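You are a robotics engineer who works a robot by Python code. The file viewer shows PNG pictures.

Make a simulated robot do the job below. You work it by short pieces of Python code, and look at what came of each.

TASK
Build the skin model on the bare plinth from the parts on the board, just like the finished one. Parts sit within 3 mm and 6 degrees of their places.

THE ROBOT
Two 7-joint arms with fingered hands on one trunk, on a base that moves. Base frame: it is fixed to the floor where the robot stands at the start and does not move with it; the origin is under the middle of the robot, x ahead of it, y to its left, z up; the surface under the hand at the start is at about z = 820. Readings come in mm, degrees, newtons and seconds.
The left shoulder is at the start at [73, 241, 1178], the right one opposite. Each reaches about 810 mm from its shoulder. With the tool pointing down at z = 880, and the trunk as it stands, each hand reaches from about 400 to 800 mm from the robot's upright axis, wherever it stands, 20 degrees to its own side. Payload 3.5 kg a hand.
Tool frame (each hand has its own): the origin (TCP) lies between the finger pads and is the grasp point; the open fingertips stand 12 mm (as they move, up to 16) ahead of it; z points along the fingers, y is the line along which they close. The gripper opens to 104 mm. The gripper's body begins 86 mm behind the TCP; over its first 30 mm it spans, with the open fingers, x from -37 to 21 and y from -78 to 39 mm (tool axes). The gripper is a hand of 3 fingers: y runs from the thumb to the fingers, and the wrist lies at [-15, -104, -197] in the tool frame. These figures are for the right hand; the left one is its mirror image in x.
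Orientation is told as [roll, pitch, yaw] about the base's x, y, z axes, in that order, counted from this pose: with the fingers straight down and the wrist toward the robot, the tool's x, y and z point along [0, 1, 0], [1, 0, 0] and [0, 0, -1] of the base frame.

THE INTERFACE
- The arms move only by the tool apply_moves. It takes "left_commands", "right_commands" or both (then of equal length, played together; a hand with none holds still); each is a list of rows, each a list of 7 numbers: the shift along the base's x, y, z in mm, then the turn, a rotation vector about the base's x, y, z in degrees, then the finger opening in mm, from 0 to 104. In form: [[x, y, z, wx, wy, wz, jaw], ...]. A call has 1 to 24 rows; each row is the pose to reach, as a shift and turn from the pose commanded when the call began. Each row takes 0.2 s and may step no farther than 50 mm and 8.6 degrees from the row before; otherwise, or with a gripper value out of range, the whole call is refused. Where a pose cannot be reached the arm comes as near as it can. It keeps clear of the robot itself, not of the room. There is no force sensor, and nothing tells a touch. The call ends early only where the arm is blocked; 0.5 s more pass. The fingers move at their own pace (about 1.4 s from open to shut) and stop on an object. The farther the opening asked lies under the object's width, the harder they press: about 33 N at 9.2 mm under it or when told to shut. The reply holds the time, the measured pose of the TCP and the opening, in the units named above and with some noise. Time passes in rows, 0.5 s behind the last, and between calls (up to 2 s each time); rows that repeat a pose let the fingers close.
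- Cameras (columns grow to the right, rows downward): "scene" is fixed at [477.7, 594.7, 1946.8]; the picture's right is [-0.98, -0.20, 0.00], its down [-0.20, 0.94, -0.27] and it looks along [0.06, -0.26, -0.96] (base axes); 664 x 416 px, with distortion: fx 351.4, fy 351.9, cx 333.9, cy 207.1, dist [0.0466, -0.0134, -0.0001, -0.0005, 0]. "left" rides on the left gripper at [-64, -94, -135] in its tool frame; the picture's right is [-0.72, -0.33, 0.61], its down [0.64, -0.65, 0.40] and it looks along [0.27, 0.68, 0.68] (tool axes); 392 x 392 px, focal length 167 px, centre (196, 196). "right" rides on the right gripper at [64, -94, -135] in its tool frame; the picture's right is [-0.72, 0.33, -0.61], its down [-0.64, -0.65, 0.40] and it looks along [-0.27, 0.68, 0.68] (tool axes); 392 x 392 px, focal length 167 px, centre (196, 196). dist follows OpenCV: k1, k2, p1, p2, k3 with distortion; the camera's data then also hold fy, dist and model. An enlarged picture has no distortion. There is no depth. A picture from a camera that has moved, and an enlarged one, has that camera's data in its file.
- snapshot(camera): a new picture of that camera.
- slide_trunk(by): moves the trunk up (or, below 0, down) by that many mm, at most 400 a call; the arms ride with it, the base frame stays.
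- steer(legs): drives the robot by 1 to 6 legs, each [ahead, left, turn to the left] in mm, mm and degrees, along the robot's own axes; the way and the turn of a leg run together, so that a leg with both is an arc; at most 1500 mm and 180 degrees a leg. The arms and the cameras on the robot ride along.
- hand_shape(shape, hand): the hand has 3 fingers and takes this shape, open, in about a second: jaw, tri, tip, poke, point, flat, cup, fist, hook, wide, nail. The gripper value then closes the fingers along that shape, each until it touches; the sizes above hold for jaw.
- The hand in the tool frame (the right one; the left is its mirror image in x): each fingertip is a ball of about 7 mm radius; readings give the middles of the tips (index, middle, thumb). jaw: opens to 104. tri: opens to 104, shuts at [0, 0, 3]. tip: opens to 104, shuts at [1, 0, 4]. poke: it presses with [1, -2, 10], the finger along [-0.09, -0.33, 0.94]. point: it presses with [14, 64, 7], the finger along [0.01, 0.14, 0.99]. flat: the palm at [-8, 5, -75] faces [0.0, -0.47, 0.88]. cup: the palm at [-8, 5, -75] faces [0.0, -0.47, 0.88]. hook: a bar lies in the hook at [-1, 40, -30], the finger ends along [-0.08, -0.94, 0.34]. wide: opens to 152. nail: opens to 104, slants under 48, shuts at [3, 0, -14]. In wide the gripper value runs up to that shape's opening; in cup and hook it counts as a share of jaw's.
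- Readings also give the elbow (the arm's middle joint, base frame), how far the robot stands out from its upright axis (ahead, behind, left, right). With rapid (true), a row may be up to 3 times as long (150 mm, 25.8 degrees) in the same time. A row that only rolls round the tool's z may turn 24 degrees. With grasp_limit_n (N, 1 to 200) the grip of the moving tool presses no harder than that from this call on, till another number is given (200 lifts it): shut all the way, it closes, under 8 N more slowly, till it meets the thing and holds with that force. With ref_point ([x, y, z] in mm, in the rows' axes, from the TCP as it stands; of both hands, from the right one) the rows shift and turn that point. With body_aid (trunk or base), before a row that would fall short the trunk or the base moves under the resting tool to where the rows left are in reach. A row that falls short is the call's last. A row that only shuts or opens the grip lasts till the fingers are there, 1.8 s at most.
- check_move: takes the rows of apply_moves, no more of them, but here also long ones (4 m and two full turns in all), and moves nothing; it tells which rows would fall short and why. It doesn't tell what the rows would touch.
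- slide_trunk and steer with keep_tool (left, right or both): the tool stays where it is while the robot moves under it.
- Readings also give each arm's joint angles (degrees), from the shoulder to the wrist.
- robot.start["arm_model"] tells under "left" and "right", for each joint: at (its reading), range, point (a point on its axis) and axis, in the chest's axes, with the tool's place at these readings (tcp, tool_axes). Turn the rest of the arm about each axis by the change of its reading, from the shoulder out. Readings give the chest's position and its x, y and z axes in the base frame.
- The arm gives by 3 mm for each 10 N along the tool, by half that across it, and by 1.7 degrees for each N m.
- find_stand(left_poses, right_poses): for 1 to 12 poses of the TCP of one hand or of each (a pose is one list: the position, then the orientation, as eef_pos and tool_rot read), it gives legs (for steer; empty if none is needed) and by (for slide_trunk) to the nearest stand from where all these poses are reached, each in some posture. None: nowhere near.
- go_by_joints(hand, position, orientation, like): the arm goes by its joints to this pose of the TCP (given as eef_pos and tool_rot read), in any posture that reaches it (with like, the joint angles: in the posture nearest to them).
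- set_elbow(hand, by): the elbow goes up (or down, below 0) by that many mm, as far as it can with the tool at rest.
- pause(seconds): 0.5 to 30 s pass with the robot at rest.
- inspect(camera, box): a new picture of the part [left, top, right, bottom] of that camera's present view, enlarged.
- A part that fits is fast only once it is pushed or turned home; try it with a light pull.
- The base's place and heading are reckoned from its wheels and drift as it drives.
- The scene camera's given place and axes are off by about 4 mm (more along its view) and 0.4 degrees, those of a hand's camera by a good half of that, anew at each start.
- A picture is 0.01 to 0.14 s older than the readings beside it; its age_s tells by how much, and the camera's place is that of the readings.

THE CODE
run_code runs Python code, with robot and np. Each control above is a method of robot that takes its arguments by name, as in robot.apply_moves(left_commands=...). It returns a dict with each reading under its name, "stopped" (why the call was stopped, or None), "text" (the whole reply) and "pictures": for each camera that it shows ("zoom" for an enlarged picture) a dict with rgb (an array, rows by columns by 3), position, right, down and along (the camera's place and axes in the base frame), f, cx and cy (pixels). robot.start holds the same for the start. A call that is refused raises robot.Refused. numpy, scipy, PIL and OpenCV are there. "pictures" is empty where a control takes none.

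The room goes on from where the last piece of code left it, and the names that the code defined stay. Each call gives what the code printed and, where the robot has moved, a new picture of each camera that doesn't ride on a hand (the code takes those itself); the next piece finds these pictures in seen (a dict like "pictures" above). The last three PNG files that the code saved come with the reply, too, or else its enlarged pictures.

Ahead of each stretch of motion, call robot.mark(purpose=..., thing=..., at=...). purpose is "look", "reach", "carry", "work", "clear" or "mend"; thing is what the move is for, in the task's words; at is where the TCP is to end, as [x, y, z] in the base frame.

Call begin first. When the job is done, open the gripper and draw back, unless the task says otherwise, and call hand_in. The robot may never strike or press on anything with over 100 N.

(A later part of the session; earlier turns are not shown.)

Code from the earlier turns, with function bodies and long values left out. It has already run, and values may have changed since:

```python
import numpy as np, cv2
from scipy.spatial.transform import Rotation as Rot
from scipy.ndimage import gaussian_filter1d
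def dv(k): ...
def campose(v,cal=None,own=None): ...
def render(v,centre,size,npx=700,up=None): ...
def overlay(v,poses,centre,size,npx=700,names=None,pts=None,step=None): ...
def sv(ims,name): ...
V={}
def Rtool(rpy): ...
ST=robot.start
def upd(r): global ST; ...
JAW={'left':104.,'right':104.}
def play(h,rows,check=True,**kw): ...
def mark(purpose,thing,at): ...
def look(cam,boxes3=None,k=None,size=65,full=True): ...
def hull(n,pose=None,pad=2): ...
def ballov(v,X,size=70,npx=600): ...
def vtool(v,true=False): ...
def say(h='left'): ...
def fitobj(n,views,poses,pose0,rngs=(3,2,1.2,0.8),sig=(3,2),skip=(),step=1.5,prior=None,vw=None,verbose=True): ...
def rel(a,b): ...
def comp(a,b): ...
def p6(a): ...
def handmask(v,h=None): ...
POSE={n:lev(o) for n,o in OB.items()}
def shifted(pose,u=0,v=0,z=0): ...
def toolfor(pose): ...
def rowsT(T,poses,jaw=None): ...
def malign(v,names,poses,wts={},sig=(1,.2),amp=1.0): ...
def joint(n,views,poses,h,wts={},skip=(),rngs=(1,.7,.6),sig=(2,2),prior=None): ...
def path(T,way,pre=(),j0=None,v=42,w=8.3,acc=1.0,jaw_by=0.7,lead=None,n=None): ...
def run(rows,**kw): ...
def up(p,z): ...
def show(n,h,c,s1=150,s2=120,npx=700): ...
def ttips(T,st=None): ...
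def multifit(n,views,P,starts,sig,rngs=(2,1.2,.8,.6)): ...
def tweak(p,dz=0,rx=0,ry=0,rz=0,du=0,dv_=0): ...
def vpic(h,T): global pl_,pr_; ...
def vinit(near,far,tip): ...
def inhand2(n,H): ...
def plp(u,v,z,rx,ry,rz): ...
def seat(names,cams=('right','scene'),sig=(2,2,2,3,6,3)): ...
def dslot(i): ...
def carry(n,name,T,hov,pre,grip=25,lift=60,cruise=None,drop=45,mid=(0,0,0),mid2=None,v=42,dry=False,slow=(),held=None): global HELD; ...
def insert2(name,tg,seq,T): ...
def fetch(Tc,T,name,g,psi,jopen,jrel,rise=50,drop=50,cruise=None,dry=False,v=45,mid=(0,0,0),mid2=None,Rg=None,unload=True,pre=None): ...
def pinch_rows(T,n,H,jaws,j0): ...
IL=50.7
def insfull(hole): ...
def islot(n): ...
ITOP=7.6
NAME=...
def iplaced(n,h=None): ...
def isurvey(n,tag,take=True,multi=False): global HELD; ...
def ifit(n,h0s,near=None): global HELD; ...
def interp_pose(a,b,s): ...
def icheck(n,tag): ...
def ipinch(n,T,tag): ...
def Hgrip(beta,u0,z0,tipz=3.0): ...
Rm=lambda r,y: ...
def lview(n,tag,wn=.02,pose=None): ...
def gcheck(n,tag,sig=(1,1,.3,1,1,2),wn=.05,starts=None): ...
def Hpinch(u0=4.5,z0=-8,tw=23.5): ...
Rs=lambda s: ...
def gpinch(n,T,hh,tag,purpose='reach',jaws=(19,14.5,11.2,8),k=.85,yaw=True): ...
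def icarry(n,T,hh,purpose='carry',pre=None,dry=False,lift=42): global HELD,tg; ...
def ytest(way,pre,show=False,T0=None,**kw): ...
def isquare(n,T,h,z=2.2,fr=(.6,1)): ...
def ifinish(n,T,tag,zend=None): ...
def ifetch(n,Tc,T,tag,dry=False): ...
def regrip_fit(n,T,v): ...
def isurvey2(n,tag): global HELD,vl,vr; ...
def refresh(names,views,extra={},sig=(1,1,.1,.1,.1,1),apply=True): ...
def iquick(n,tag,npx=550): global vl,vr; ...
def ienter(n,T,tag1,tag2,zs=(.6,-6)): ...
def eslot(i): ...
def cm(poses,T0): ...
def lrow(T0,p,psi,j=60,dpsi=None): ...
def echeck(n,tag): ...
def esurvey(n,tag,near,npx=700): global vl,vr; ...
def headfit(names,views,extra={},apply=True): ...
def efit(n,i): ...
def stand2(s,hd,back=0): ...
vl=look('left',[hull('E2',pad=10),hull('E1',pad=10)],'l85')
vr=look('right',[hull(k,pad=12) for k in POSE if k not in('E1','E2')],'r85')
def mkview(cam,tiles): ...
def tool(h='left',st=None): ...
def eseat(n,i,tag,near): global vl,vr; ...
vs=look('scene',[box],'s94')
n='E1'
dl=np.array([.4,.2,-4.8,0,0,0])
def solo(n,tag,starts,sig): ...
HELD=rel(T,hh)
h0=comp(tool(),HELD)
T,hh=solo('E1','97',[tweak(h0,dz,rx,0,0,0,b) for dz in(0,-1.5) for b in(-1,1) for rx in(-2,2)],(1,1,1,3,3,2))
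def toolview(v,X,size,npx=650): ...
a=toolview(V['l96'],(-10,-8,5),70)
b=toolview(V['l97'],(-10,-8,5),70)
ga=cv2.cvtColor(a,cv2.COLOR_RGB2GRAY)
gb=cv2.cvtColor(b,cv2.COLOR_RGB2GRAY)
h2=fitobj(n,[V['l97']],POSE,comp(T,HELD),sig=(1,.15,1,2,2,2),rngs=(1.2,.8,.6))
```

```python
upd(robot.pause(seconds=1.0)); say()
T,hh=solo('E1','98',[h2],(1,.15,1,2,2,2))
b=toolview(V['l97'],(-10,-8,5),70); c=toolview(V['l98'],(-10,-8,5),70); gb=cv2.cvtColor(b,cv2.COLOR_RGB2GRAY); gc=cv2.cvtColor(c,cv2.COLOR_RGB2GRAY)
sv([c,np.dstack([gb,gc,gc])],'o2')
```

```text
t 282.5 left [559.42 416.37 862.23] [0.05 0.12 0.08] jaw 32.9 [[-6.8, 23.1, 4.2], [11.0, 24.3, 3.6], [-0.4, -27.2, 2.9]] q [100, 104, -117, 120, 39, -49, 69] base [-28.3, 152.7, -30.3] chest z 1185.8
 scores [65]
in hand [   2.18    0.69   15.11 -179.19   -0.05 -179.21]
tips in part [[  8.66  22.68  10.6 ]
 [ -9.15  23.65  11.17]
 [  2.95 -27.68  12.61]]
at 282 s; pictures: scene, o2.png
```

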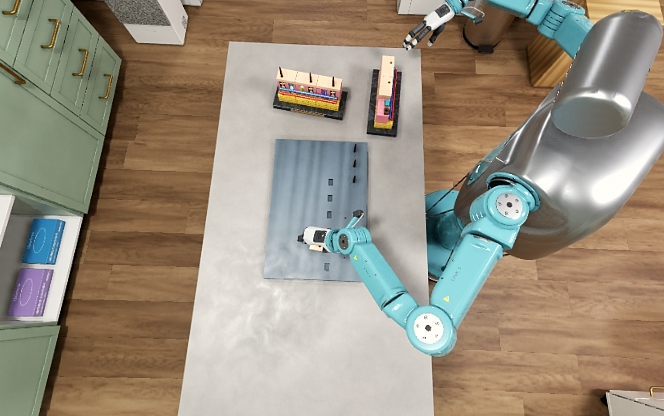

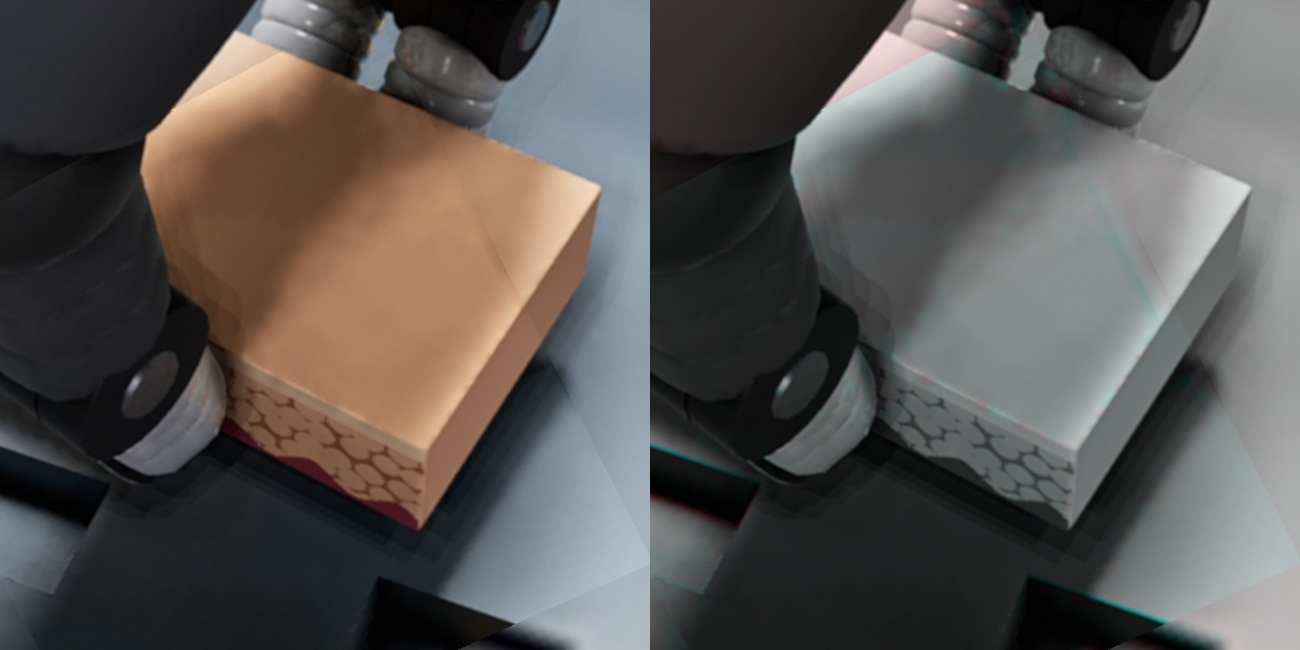

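```python
HELD=(np.array([2.15,.4,14.6]),rel(T,hh)[1]); tg=eslot(1); tp=toolfor(shifted(tg,z=21)); p=T[0]
way=[(p+[-6,-45,38],Rtool([0,0,1]),None),((530,200,962),Rtool([0,.3,3]),None),(tp[0]+[22,70,22],tp[1],None),(up(tp[0],8),tp[1],None),(tp[0],tp[1],None)]
rows=path(T,way,v=38,w=8.3,lead=3,acc=1.7); print(len(rows)); print(np.round(np.array(rows)[:,:3]+p).tolist())
mark('carry',NAME[n],tp[0]); run(rows); POSE.pop(n); say()
h,T=esurvey('E1','99',['D1','D2','E2'])
```

```text
17
[[559.0, 410.0, 869.0], [557.0, 397.0, 882.0], [554.0, 374.0, 898.0], [550.0, 342.0, 916.0], [546.0, 308.0, 931.0], [542.0, 273.0, 943.0], [537.0, 238.0, 954.0], [530.0, 202.0, 962.0], [520.0, 166.0, 967.0], [507.0, 132.0, 972.0], [491.0, 99.0, 976.0], [475.0, 65.0, 979.0], [460.0, 31.0, 980.0], [448.0, -4.0, 979.0], [440.0, -30.0, 974.0], [436.0, -46.0, 968.0], [436.0, -46.0, 958.0]]
t 286.3 left [433.46 -46.47 958.7 ] [-0.32  0.58  5.18] jaw 32.7 [[-6.8, 23.1, 4.2], [11.0, 24.3, 3.6], [-0.4, -27.2, 2.9]] q [103, 15, -99, 104, 62, -102, 124] base [-28.3, 152.7, -30.3] chest z 1184.0
  left ((array([ 0.16, -0.89,  0.98, -0.11, -0.11, -0.11]), 2565, 1.17), [531, 528, 259, 208])
  right ((array([-0.99, -1.07,  1.56, -0.01, -0.17,  0.05]), 1971, 1.03), [549, 478, 280, 158])
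 joint [('l', 'PL', 14, 2.1), ('l', 'D2', 99, 0.7), ('l', 'D1', 107, 0.4), ('l', 'E2', 147, 0.8), ('l', 'E1', 99, 1.1), ('r', 'PL', 50, 1.9), ('r', 'D2', 93, 0.5), ('r', 'D1', 95, 0.4), ('r', 'E2', 132, 0.7), ('r', 'E1', 148, 1.4)] sd [0.1  0.07 0.07 0.11 0.15 0.16]
 in hand [   1.53   -0.61   13.91  179.11    1.57 -179.  ] was [   2.15    0.4    14.6  -179.19   -0.05 -179.21] left-only diff [-0.3   0.57 -0.38  0.51  1.25  0.25]
 tool true [434.98 -46.78 958.69] [-0.29  0.55  5.24] read [433.46 -46.47 958.7 ]
vs slot [ 1.46 -1.56 21.91 -1.43 -1.87 -0.  ]
tips in part [[  8.18  23.7    9.85]
 [ -9.62  24.57  10.96]
 [  2.69 -26.72  10.52]]
at 286 s; pictures: scene, o1.png
```

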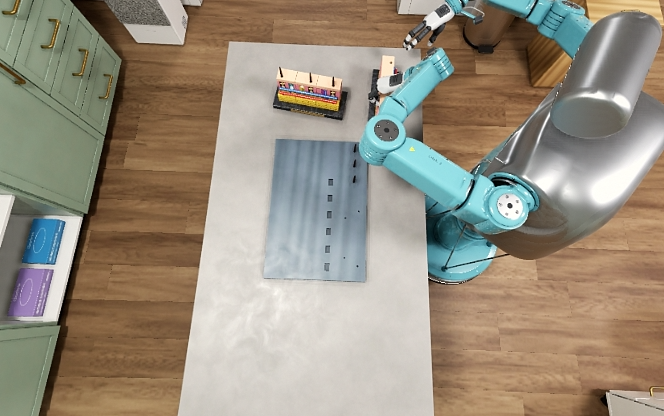

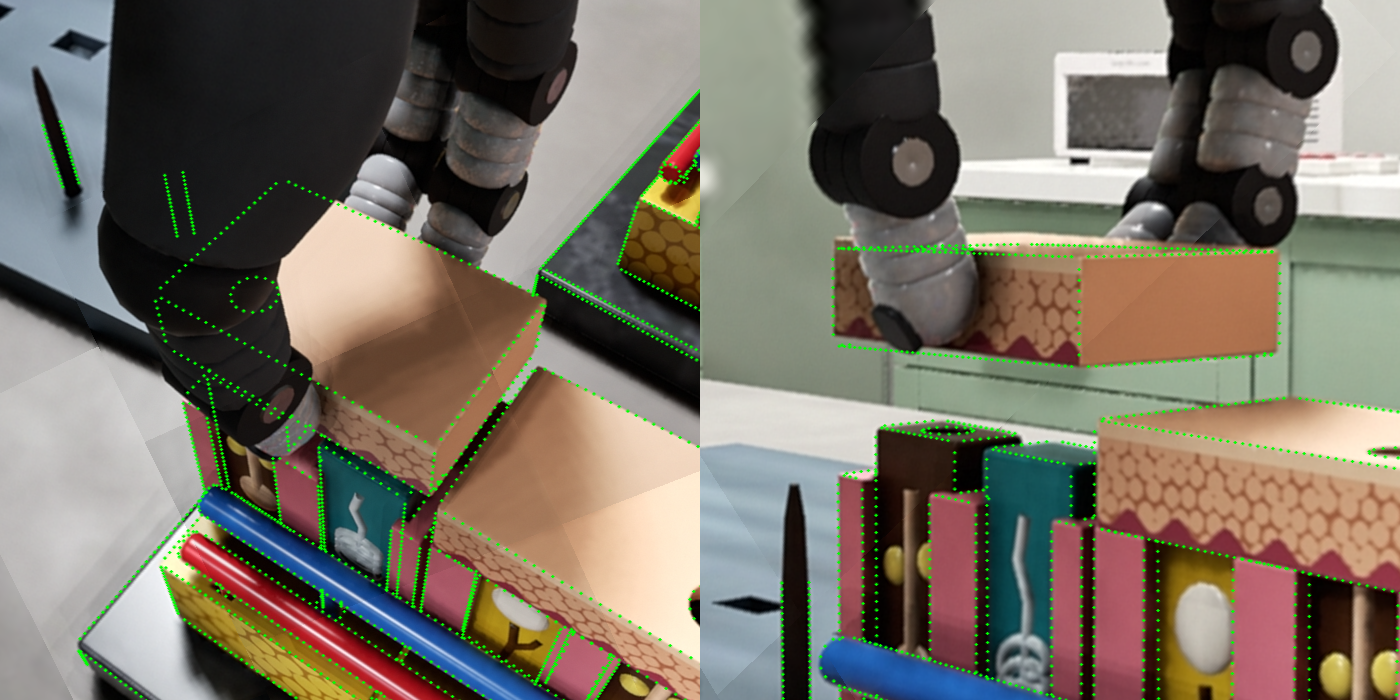

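```python
def erefit(n,h0,near,npx=650):
    global HELD
    h=multifit(n,[vl,vr],POSE,[tweak(h0,dz,rx,ry,0,0,b) for dz in(0,1) for rx in(-1,0) for ry in(-1,0,1) for b in(-1,0)],(2,2,2,2,2,2),rngs=(1.5,1,.7,.5))
    h=joint(n,[vl,vr],POSE,h,{**{k:.3 for k in POSE},'M':.1,**{k:1 for k in near}},rngs=(.7,.5)); T=vtool(vl,True); HELD=rel(T,h); print('in hand',p6(HELD),'vs slot',p6(rel(tg,h))); show(n,h,h[0],130,110,npx); return h,T
h,T=erefit('E1',comp(T,(np.array([2.15,0,13.9]),Rot.from_euler('xyz',[180,0,180.7],degrees=True).as_matrix())),['D1','D2','E2'])
```

```text
scores [134, 133, 133, 133, 133, 133]
 joint [('l', 'D2', 99, 0.7), ('l', 'D1', 104, 0.4), ('l', 'E2', 147, 0.8), ('l', 'E1', 93, 0.7), ('r', 'D2', 93, 0.6), ('r', 'D1', 95, 0.4), ('r', 'E2', 132, 0.6), ('r', 'E1', 162, 0.8)] sd [0.1  0.06 0.06 0.1  0.12 0.15]
in hand [   1.58   -0.77   12.99  179.54   -0.1  -179.22] vs slot [ 1.4  -1.73 22.83 -0.99 -0.2   0.19]
at 286 s; pictures: o1.png
```

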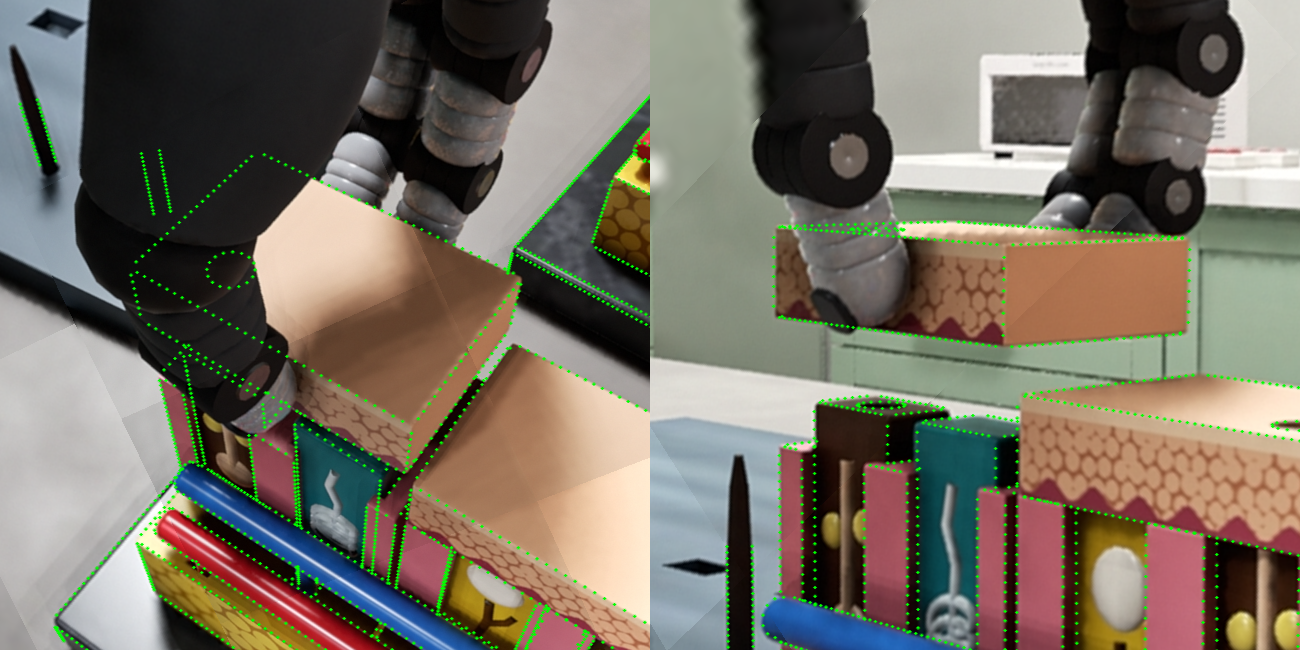

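```python
refresh(['E2','D1'],[vl,vr],{n:h}); headfit(['B1','T'],[vl,vr],{n:h})
tg=eslot(1); off=np.mean([rel(shifted(islot(k),z=-IL+ITOP),POSE[k])[0] for k in('B1','T')],0); gap=rel(tg,POSE['E2'])[0][0]-dv('w1')/2-dv('w2')/2; print('heads',off,'gap to E2',gap,p6(rel(tg,POSE['E2'])))
tg=shifted(tg,min(off[0]*.7,gap-.9),off[1]*.7,0)
play('left',rowsT(T,[toolfor(shifted(tg,-.2,0,20)),toolfor(shifted(tg,-.1,0,14)),toolfor(shifted(tg,0,0,9.8))])); say()
h,T=esurvey('E1','100',['D1','D2','E2'],550)
```

```text
fit E2 [('l', 199, 0.66), ('r', 178, 0.52)] sd [0.04 0.04 0.03 0.06 0.07 0.09]
E2 moved [ 0.17  0.    0.07 -0.07 -0.02 -0.27]
 fit D1 [('l', 139, 0.38), ('r', 126, 0.48)] sd [0.09 0.11 0.08 0.09 0.09 0.08]
D1 moved [-0.02 -0.01 -0.02 -0.02  0.02 -0.02]
 scores [68, 68, 68, 68, 58]
B1 vs nominal [-0.29  0.41  0.19 -0.05 -0.47 -0.27]
 scores [51, 44, 44, 41, 40]
T vs nominal [ 1.2  -0.62  0.43 -0.68 -0.56  0.57]
heads [ 0.45 -0.11  0.31] gap to E2 2.0012167677539665 [67.78  1.08  0.    0.    0.   -0.09]
t 287.1 left [436.42 -44.58 944.73] [ 0.17 -0.08  5.25] jaw 33.0 [[-6.8, 23.1, 4.2], [9.8, 24.0, 3.1], [-2.7, -25.3, 3.0]] q [102, 14, -102, 103, 61, -100, 124] base [-28.3, 152.7, -30.3] chest z 1184.6
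  left ((array([-0.52, -0.93, -1.1 ,  0.02, -0.24,  0.06]), 2423, 1.01), [525, 524, 226, 184])
  right ((array([-1.07, -0.84,  1.38, -0.02, -0.16,  0.04]), 1942, 1.02), [540, 511, 269, 146])
 joint [('l', 'PL', 14, 1.8), ('l', 'D2', 99, 0.7), ('l', 'D1', 89, 0.3), ('l', 'E2', 146, 0.7), ('l', 'E1', 98, 0.7), ('r', 'PL', 50, 2.3), ('r', 'D2', 93, 0.4), ('r', 'D1', 94, 0.4), ('r', 'E2', 137, 0.7), ('r', 'E1', 134, 1.0)] sd [0.1  0.07 0.07 0.1  0.14 0.13]
 in hand [  0.84  -0.59  12.88 179.42  -0.92 179.37] was [   1.58   -0.77   12.99  179.54   -0.1  -179.22] left-only diff [-0.15  0.43 -0.86 -0.03 -0.14  0.08]
 tool true [436.87 -45.05 946.12] [ 0.35 -0.21  5.24] read [436.42 -44.58 944.73]
vs slot [ 0.12  0.74 10.37 -0.37  1.26  1.64]
tips in part [[  7.76  23.51   9.04]
 [ -8.84  24.59   9.89]
 [  3.11 -24.85   9.68]]
at 287 s; pictures: scene, o1.png
```

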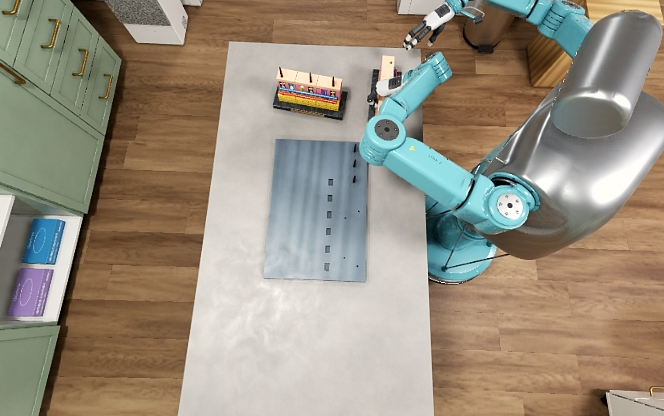

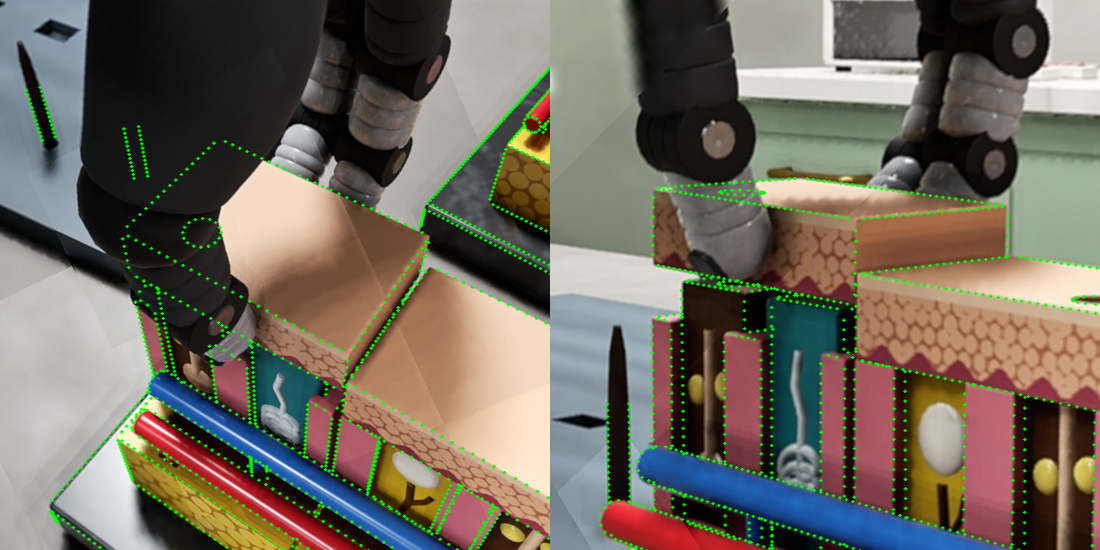

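```python
tg=shifted(eslot(1),-.1,0,0)
h,T=erefit('E1',h,['D1','D2','E2'],500)
mark('work',NAME[n],toolfor(tg)[0]); play('left',rowsT(T,[toolfor(shifted(tg,0,0,z)) for z in(9.3,7.5,3)])); say()
h,T=esurvey('E1','101',['D1','D2','E2'],550)
```

```text
scores [124, 124, 123, 123, 122, 122]
 joint [('l', 'D2', 99, 0.7), ('l', 'D1', 88, 0.4), ('l', 'E2', 146, 0.7), ('l', 'E1', 96, 0.6), ('r', 'D2', 93, 0.4), ('r', 'D1', 94, 0.4), ('r', 'E2', 138, 0.6), ('r', 'E1', 134, 0.8)] sd [0.09 0.06 0.07 0.1  0.14 0.14]
in hand [  0.84  -0.56  12.92 179.38  -0.94 179.34] vs slot [ 0.53  0.7  10.33 -0.4   1.29  1.66]
t 288.1 left [435.37 -44.28 937.88] [-1.08 -0.66  3.41] jaw 33.0 [[-6.8, 23.1, 4.2], [9.8, 24.0, 3.1], [-0.9, -25.1, 3.1]] q [101, 15, -102, 105, 58, -99, 125] base [-28.3, 152.7, -30.3] chest z 1184.5
  left ((array([ 0.28, -0.02, -0.01,  0.04, -0.18, -0.07]), 2628, 1.14), [543, 543, 387, 233])
  right ((array([-1.07, -1.06,  1.45, -0.01, -0.15,  0.05]), 1883, 1.06), [514, 449, 264, 149])
 joint [('l', 'PL', 14, 1.3), ('l', 'D2', 101, 0.7), ('l', 'D1', 76, 0.4), ('l', 'E2', 147, 0.7), ('l', 'E1', 106, 0.6), ('r', 'PL', 50, 2.3), ('r', 'D2', 92, 0.4), ('r', 'D1', 96, 0.5), ('r', 'E2', 121, 0.9), ('r', 'E1', 133, 0.6)] sd [0.1  0.06 0.07 0.1  0.14 0.13]
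 in hand [   1.29   -0.56   12.92  179.33   -0.81 -179.72] was [  0.84  -0.56  12.92 179.38  -0.94 179.34] left-only diff [-0.31  0.84 -1.27  0.17  0.03 -0.02]
 tool true [435.73 -44.29 938.28] [-0.99 -0.77  3.42] read [435.37 -44.28 937.88]
vs slot [-0.47 -0.22  2.45  0.11 -0.18 -1.11]
tips in part [[  7.85  23.6    9.11]
 [ -8.77  24.41   9.99]
 [  2.17 -24.64   9.56]]
at 288 s; pictures: scene, o1.png
```

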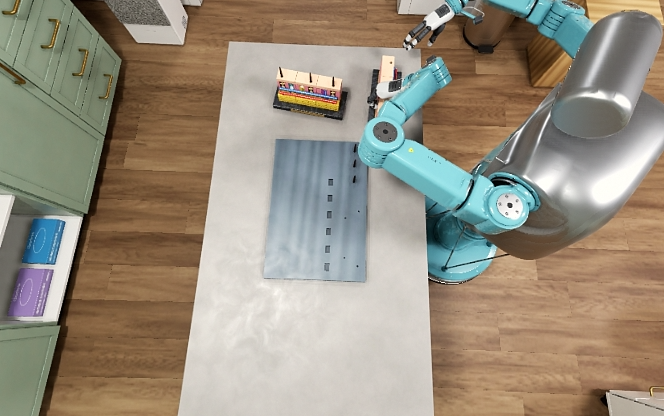

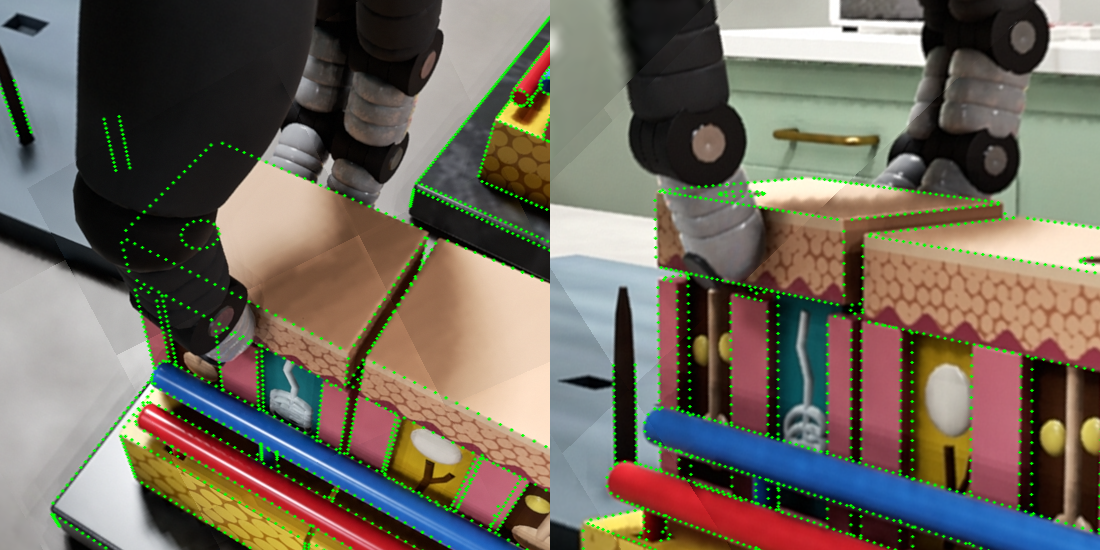

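```python
seq=[toolfor(tweak(tg,z,0,0,.2,.6,.1)) for z in(.4,-1.7)]; play('left',rowsT(T,seq)); say(); Tc=seq[-1]
T=eseat('E1',1,'102',['D1','D2','E2'])
```

```text
t 288.8 left [436.46 -45.92 935.5 ] [-1.17 -0.61  4.36] jaw 32.8 [[-6.8, 23.1, 4.2], [9.8, 24.0, 3.1], [-0.3, -25.5, 2.8]] q [101, 15, -102, 104, 58, -99, 126] base [-28.3, 152.7, -30.3] chest z 1184.6
 fit E1 [('l', 80, 0.39), ('r', 122, 0.65)] sd [0.1  0.07 0.05 0.11 0.15 0.13]
vs dermis [ 0.47  0.24  0.02 -0.12  0.42 -0.51] vs nominal [-0.44  0.29  0.02 -0.12  0.42 -1.1 ]
at 289 s; pictures: scene, o1.png
```

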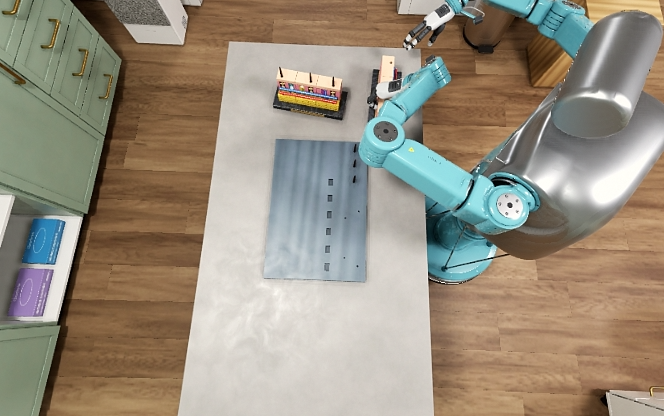

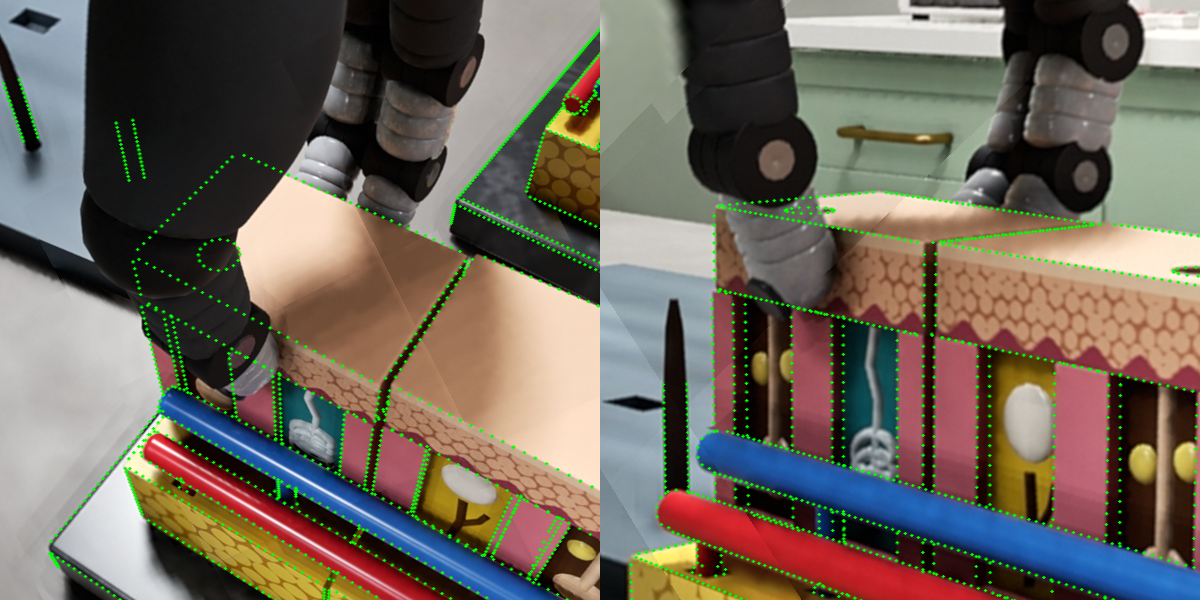

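```python
vh=look('left',[hull(k,pad=8) for k in('H1','H2','H3')],'lh',size=49); vh['own']=V['l102']['own'].copy(); handmask(vh)
wh=look('right',[hull(k,pad=8) for k in('H2','H3')],'rh',size=49); wh['own']=V['r102']['own'].copy()
sh=look('scene',[hull(k,pad=8) for k in('H1','H2','H3')],'sh'); sh['own']=vs['own'].copy()
print(dv('hr'),dv('hh'),dv('mh'),dv('er'),dv('ir'))
for k in('H1','H2','H3'):
    views=[vh,wh,V['l85'],V['r85'],V['l94'],V['l88']]
    f=fitobj(k,views,POSE,POSE[k],sig=(1.5,1.5,.01,3,3,.01),rngs=(1.5,1,.7)); print(k,POSE[k][0],p6(rel(POSE[k],f)))
def profile(v,k,pose=None,zs=range(2,56,3)):
    p,R=pose or POSE[k]; o,Rc=campose(v); out=[]
    for z in zs:
        c=p-R[:,2]*z; s=np.cross(R[:,2],c-o); s/=np.linalg.norm(s); ts=np.arange(-7,7,.05); X=c+ts[:,None]*s; q=(X-o)@Rc; x=q[:,:2]/q[:,2:]
        best=None
        for t in sorted(v['tiles'],key=lambda t:-t['f']):
            u=x*t['f']+[t['cx'],t['cy']]-.5
            if (u>1).all() and (u<t['rgb'].shape[0]-2).all(): best=t;break
        if best is None: continue
        g=cv2.remap(best['rgb'].astype(np.float32).mean(2),u[None,:,0].astype(np.float32),u[None,:,1].astype(np.float32),cv2.INTER_CUBIC)[0]; gr=gaussian_filter1d(g,4,order=1); a=gr[:150].argmin(); b=130+gr[130:].argmax(); out.append((z,round(ts[b]-ts[a],1),round((ts[a]+ts[b])/2,1)))
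    return out
print(profile(vh,'H1')); print(profile(wh,'H2')); print(profile(wh,'H3'))
sv([overlay(vh,POSE,shifted(POSE['H1'],z=-28)[0],80,600),overlay(wh,POSE,shifted(POSE['H2'],z=-28)[0],90,600),overlay(sh,POSE,shifted(POSE['H2'],z=-28)[0],170,600)],'o1')
```

```text
3.1818629456624237 57.000296950017784 45.5 4.5154229920890225 4.160172150610607
 fit H1 [('l', 42, 0.69), ('l', 42, 0.74), ('l', 30, 0.91)] sd [0.42 0.62 0.01 0.92 0.61 0.01]
H1 [501.27  87.2  892.22] [ 0.08  0.19 -0.   -0.14 -0.04  0.  ]
 fit H2 [('l', 42, 0.82), ('r', 38, 0.58), ('l', 42, 0.53), ('r', 38, 0.37), ('l', 42, 0.79), ('l', 42, 1.07)] sd [0.38 0.71 0.01 1.05 0.57 0.01]
H2 [492.46 141.46 892.22] [ 0.09  0.09 -0.    0.07  0.16  0.  ]
 fit H3 [('l', 42, 0.75), ('r', 40, 0.9), ('l', 42, 0.47), ('r', 39, 0.39), ('l', 42, 0.7), ('l', 42, 1.53)] sd [0.37 0.82 0.01 1.21 0.54 0.01]
H3 [483.63 195.69 892.22] [ 0.04  0.19  0.   -0.03  0.25 -0.  ]
[(2, np.float64(4.5), np.float64(0.2)), (5, np.float64(8.1), np.float64(-0.6)), (8, np.float64(12.0), np.float64(-0.7)), (11, np.float64(12.1), np.float64(0.5)), (14, np.float64(9.8), np.float64(-0.4)), (17, np.float64(9.1), np.float64(0.2)), (20, np.float64(6.7), np.float64(0.3)), (23, np.float64(7.3), np.float64(2.3)), (26, np.float64(2.7), np.float64(1.3)), (29, np.float64(7.0), np.float64(0.7)), (32, np.float64(11.0), np.float64(-0.3)), (35, np.float64(0.5), np.float64(-0.0)), (38, np.float64(2.1), np.float64(0.5)), (41, np.float64(6.5), np.float64(0.5)), (44, np.float64(6.3), np.float64(3.0)), (47, np.float64(9.6), np.float64(1.7)), (50, np.float64(2.4), np.float64(-1.2)), (53, np.float64(6.0), np.float64(-2.4))]
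[(2, np.float64(3.0), np.float64(-0.0)), (5, np.float64(4.0), np.float64(-0.1)), (8, np.float64(4.9), np.float64(-0.0)), (11, np.float64(5.1), np.float64(-0.0)), (14, np.float64(5.4), np.float64(-0.0)), (17, np.float64(5.7), np.float64(-0.0)), (20, np.float64(5.9), np.float64(-0.0)), (23, np.float64(6.2), np.float64(-0.0)), (26, np.float64(6.4), np.float64(0.0)), (29, np.float64(6.4), np.float64(-0.1)), (32, np.float64(6.6), np.float64(0.0)), (35, np.float64(6.6), np.float64(0.0)), (38, np.float64(6.6), np.float64(0.0)), (41, np.float64(6.6), np.float64(0.0)), (44, np.float64(6.6), np.float64(0.1)), (47, np.float64(6.6), np.float64(0.1)), (50, np.float64(6.6), np.float64(0.1)), (53, np.float64(6.8), np.float64(0.1))]
[(2, np.float64(2.9), np.float64(-0.0)), (5, np.float64(4.0), np.float64(-0.0)), (8, np.float64(4.8), np.float64(-0.0)), (11, np.float64(5.1), np.float64(-0.0)), (14, np.float64(5.4), np.float64(-0.0)), (17, np.float64(5.6), np.float64(0.0)), (20, np.float64(5.9), np.float64(0.0)), (23, np.float64(6.2), np.float64(-0.0)), (26, np.float64(6.4), np.float64(0.0)), (29, np.float64(7.7), np.float64(0.5)), (32, np.float64(6.5), np.float64(0.0)), (35, np.float64(6.6), np.float64(0.0)), (38, np.float64(6.6), np.float64(0.0)), (41, np.float64(6.6), np.float64(0.0)), (44, np.float64(6.6), np.float64(0.0)), (47, np.float64(6.6), np.float64(0.0)), (50, np.float64(6.5), np.float64(0.1)), (53, np.float64(6.6), np.float64(0.1))]
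at 289 s; pictures: o1.png
```

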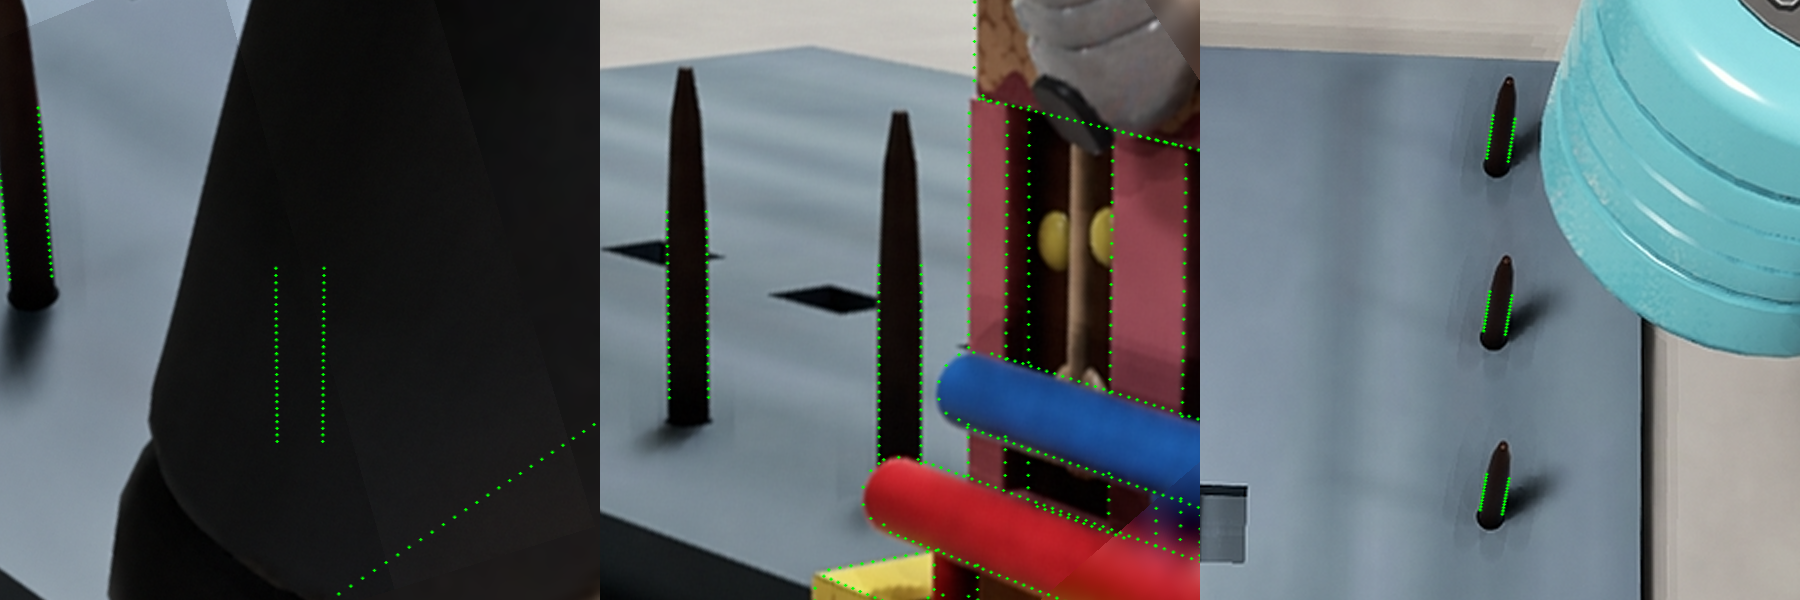

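```python
n='H2'; g=shifted(POSE[n],z=-34)[0]; hov=up(g,66)
way=[(up(Tc[0],26),Tc[1],54),((470,50,968),-12,70),(hov,-30,90)]
rows=path(Tc,way,pre=[[0,0,1.3,0,0,0,0],[0,0,1.3,0,0,0,54]],v=44,lead=1,acc=1.3); print(len(rows))
print(robot.check_move(left_commands=rows+[lrow(Tc,up(g,3),-30),lrow(Tc,up(g,70),-30),lrow(Tc,(475,20,1010),-38),lrow(Tc,shifted(eslot(3),15,-9.5,65)[0],-45),lrow(Tc,shifted(eslot(3),15,-9.5,26)[0],-45)])['text'])
mark('reach',NAME[n],g); run(rows); say()
r=upd(robot.hand_shape(shape='tip',hand='left')); JAW['left']=104; print(r['text'][:420]); say()
v=look('left',[tool()[0]+np.array([[x,y,z] for x in(-70,70) for y in(-70,70) for z in(-15,40)])],'tmp',size=130); w=look('right',[tool()[0]+np.array([[x,y,z] for x in(-70,70) for y in(-70,70) for z in(-15,90)])],'tmp2',size=65)
sv([render(v,tool()[0],200,700)[0],render(w,up(tool()[0],25),200,700)[0]],'o1')
```

```text
9
every row is in reach
left fingertips at the last pose, as now bent (base frame): [[451.0, -222.0, 945.0], [464.0, -210.0, 946.0], [422.0, -183.0, 946.0]]
t 292.1 left [490.58 141.86 923.25] [ -0.25   0.07 -30.28] jaw 90.0 [[-5.9, 52.3, 4.0], [10.7, 51.5, 4.1], [-0.1, -53.0, 3.2]] q [103, 67, -110, 133, 44, -66, 79] base [-28.3, 152.7, -30.3] chest z 1184.9
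time_s: 293.0
left_eef_pos: [491.6, 143.2, 923.0]
left_tool_rot: [-0.2, 0.1, -30.2]
left_grip_width: 104.0
left_shape: tip
left_fingertips: [[-2.3, 58.7, 2.0], [8.8, -2.6, -43.3], [-0.4, -59.6, 1.9]]
left_joint angles: [103.4, 66.8, -109.9, 132.9, 43.9, -66.2, 79.2]
left_elbow: [414.2, 481.5, 1185.7]
right_eef_pos: [353.3, -316.9, 905.4]
right_tool_rot: [0.1, -25.1, 41.5]
right_grip_width: 103.6
right_shape: jaw
righ
t 293.0 left [491.71 141.89 923.17] [ -0.18   0.04 -30.19] jaw 104.0 [[-2.3, 58.7, 2.0], [8.8, -2.6, -43.3], [-0.4, -59.6, 1.9]] q [103, 67, -110, 133, 44, -66, 79] base [-28.3, 152.7, -30.3] chest z 1184.9
at 293 s; pictures: scene, o1.png
```

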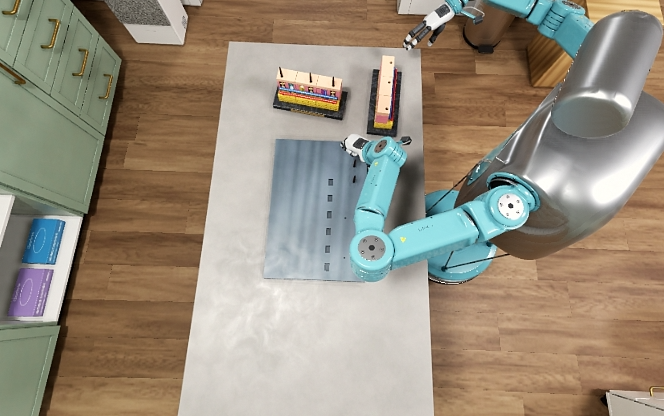

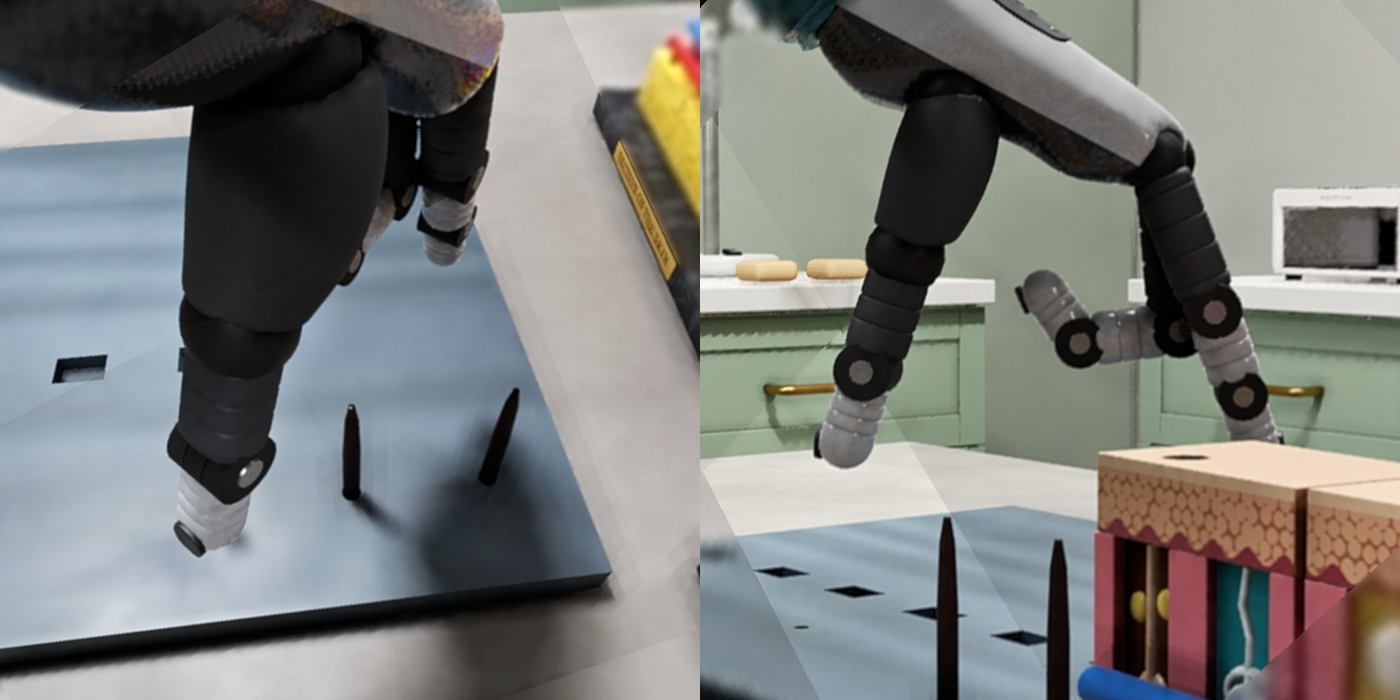

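```python
T=tool(); Rh=Rtool([0,0,-30]); tgt=up(g,27)-Rh@[-1,0,0]
rows=path(T,[(tgt,-30,20)],j0=104,v=12,lead=.5,acc=1.0,n=5); print(np.round(rows,1)); run(rows); say()
def hviews(tag,extra=[]):
    global vl,vr
    c=tool()[0]; bx=c+np.array([[x,y,z] for x in(-25,25) for y in(-25,25) for z in(-45,45)])
    vl=look('left',[bx]+extra,'l'+tag,size=65); handmask(vl); vl['tiles']+=look('left',[hull(k) for k in POSE],size=130)['tiles']
    vr=look('right',[bx]+extra,'r'+tag,size=65); vr['tiles']+=look('right',[hull(k) for k in POSE],size=98)['tiles']
    st=[k for k in POSE if k!=n]
    for w in(vl,vr): print(w['cam'],malign(w,st,POSE,{**{k:.5 for k in POSE},'M':.1}))
    return vtool(vl,True)
T=hviews('103'); X=ttips(T); print(rel(T,(g,np.eye(3)))[0],ST['left_fingertips'])
sv([ballov(vl,X[[0,2]],70,700),ballov(vr,X,90,700)],'o1')
```

```text
[[  0.2   0.1  -6.8   0.   -0.    0.   89. ]
 [  0.6   0.2 -16.9   0.1  -0.1   0.1  66.5]
 [  0.9   0.3 -27.1   0.1  -0.1   0.1  44.1]
 [  1.1   0.4 -34.3   0.1  -0.1   0.2  28. ]
 [  1.2   0.4 -38.    0.1  -0.1   0.2  20. ]]
t 294.5 left [492.9  142.34 885.42] [ -0.22   0.07 -30.19] jaw 30.6 [[0.0, 19.3, 3.4], [8.8, -3.3, -47.2], [0.0, -28.3, 3.4]] q [99, 65, -114, 130, 36, -63, 83] base [-28.3, 152.7, -30.3] chest z 1185.8
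left ((array([ 0.26, -0.57,  0.11, -0.03, -0.05, -0.07]), 1983, 1.04), [278, 275, 262, 127])
right ((array([-0.97, -1.07,  1.15, -0.01, -0.14,  0.02]), 1894, 1.02), [544, 514, 337, 175])
[-0.29 -0.25 26.97] [[0.0, 19.3, 3.4], [8.8, -3.3, -47.2], [0.0, -28.3, 3.4]]
at 295 s; pictures: scene, o1.png
```

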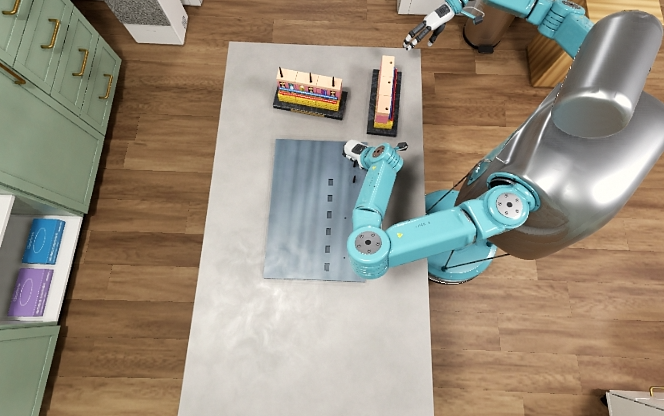

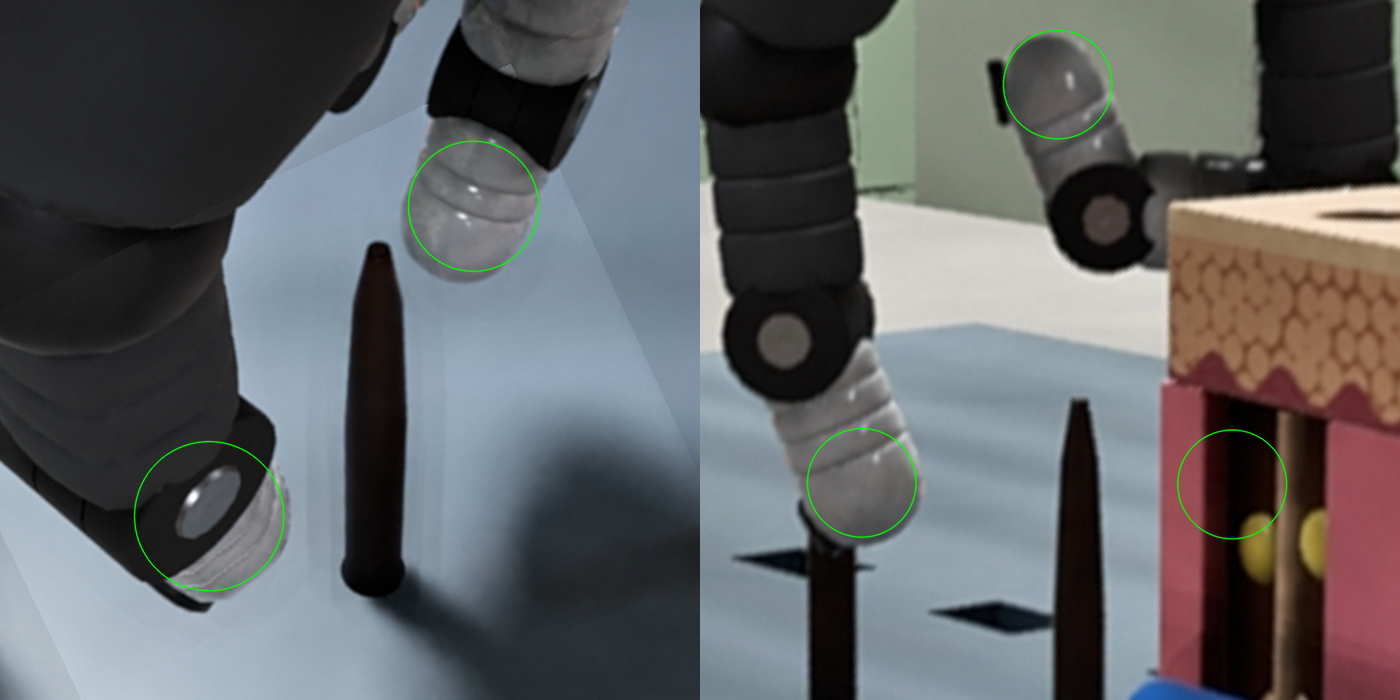

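```python
def hgrasp(n,psi=-30,roll=-10,d=32,pt=(-.3,-.3,3.6)):
    R=Rtool([roll,0,psi]); return shifted(POSE[n],z=-d)[0]-R@np.array(pt),R
A=hgrasp('H2'); print((A[1]@[8.8,3,-30.4]+A[0]-POSE[n][0]))
rows=rowsT(T,[interp_pose(T,A,s) for s in(.3,.7,.92,1)],jaw=17); rows[0][3:6]=list(np.array(rows[-1][3:6])*.45); rows[1][3:6]=list(np.array(rows[-1][3:6])*.9); rows[2][3:6]=rows[-1][3:6]
run(rows); say()
T=hviews('104'); X=ttips(T); gp=shifted(POSE[n],z=-32)[0]; print(rel(T,(gp,np.eye(3)))[0],ST['left_fingertips'])
sv([ballov(vl,X[[0,2]],60,700),ballov(vr,X,90,700)],'o1')
```

```text
[10.29 11.22 -0.1 ]
t 295.8 left [493.32 143.11 863.63] [ -9.78   0.   -29.6 ] jaw 16.5 [[-0.2, 14.9, 4.1], [8.8, -3.3, -47.2], [-0.6, -16.2, 2.9]] q [94, 70, -113, 127, 34, -49, 85] base [-28.3, 152.7, -30.3] chest z 1185.8
left ((array([ 0.21, -1.01,  0.07,  0.02,  0.01, -0.05]), 2061, 1.19), [287, 265, 186, 139])
right ((array([-0.95, -1.12,  1.3 , -0.02, -0.16,  0.05]), 1992, 1.02), [580, 544, 373, 188])
[-0.43 -0.71  3.92] [[-0.2, 14.9, 4.1], [8.8, -3.3, -47.2], [-0.6, -16.2, 2.9]]
at 296 s; pictures: scene, o1.png
```

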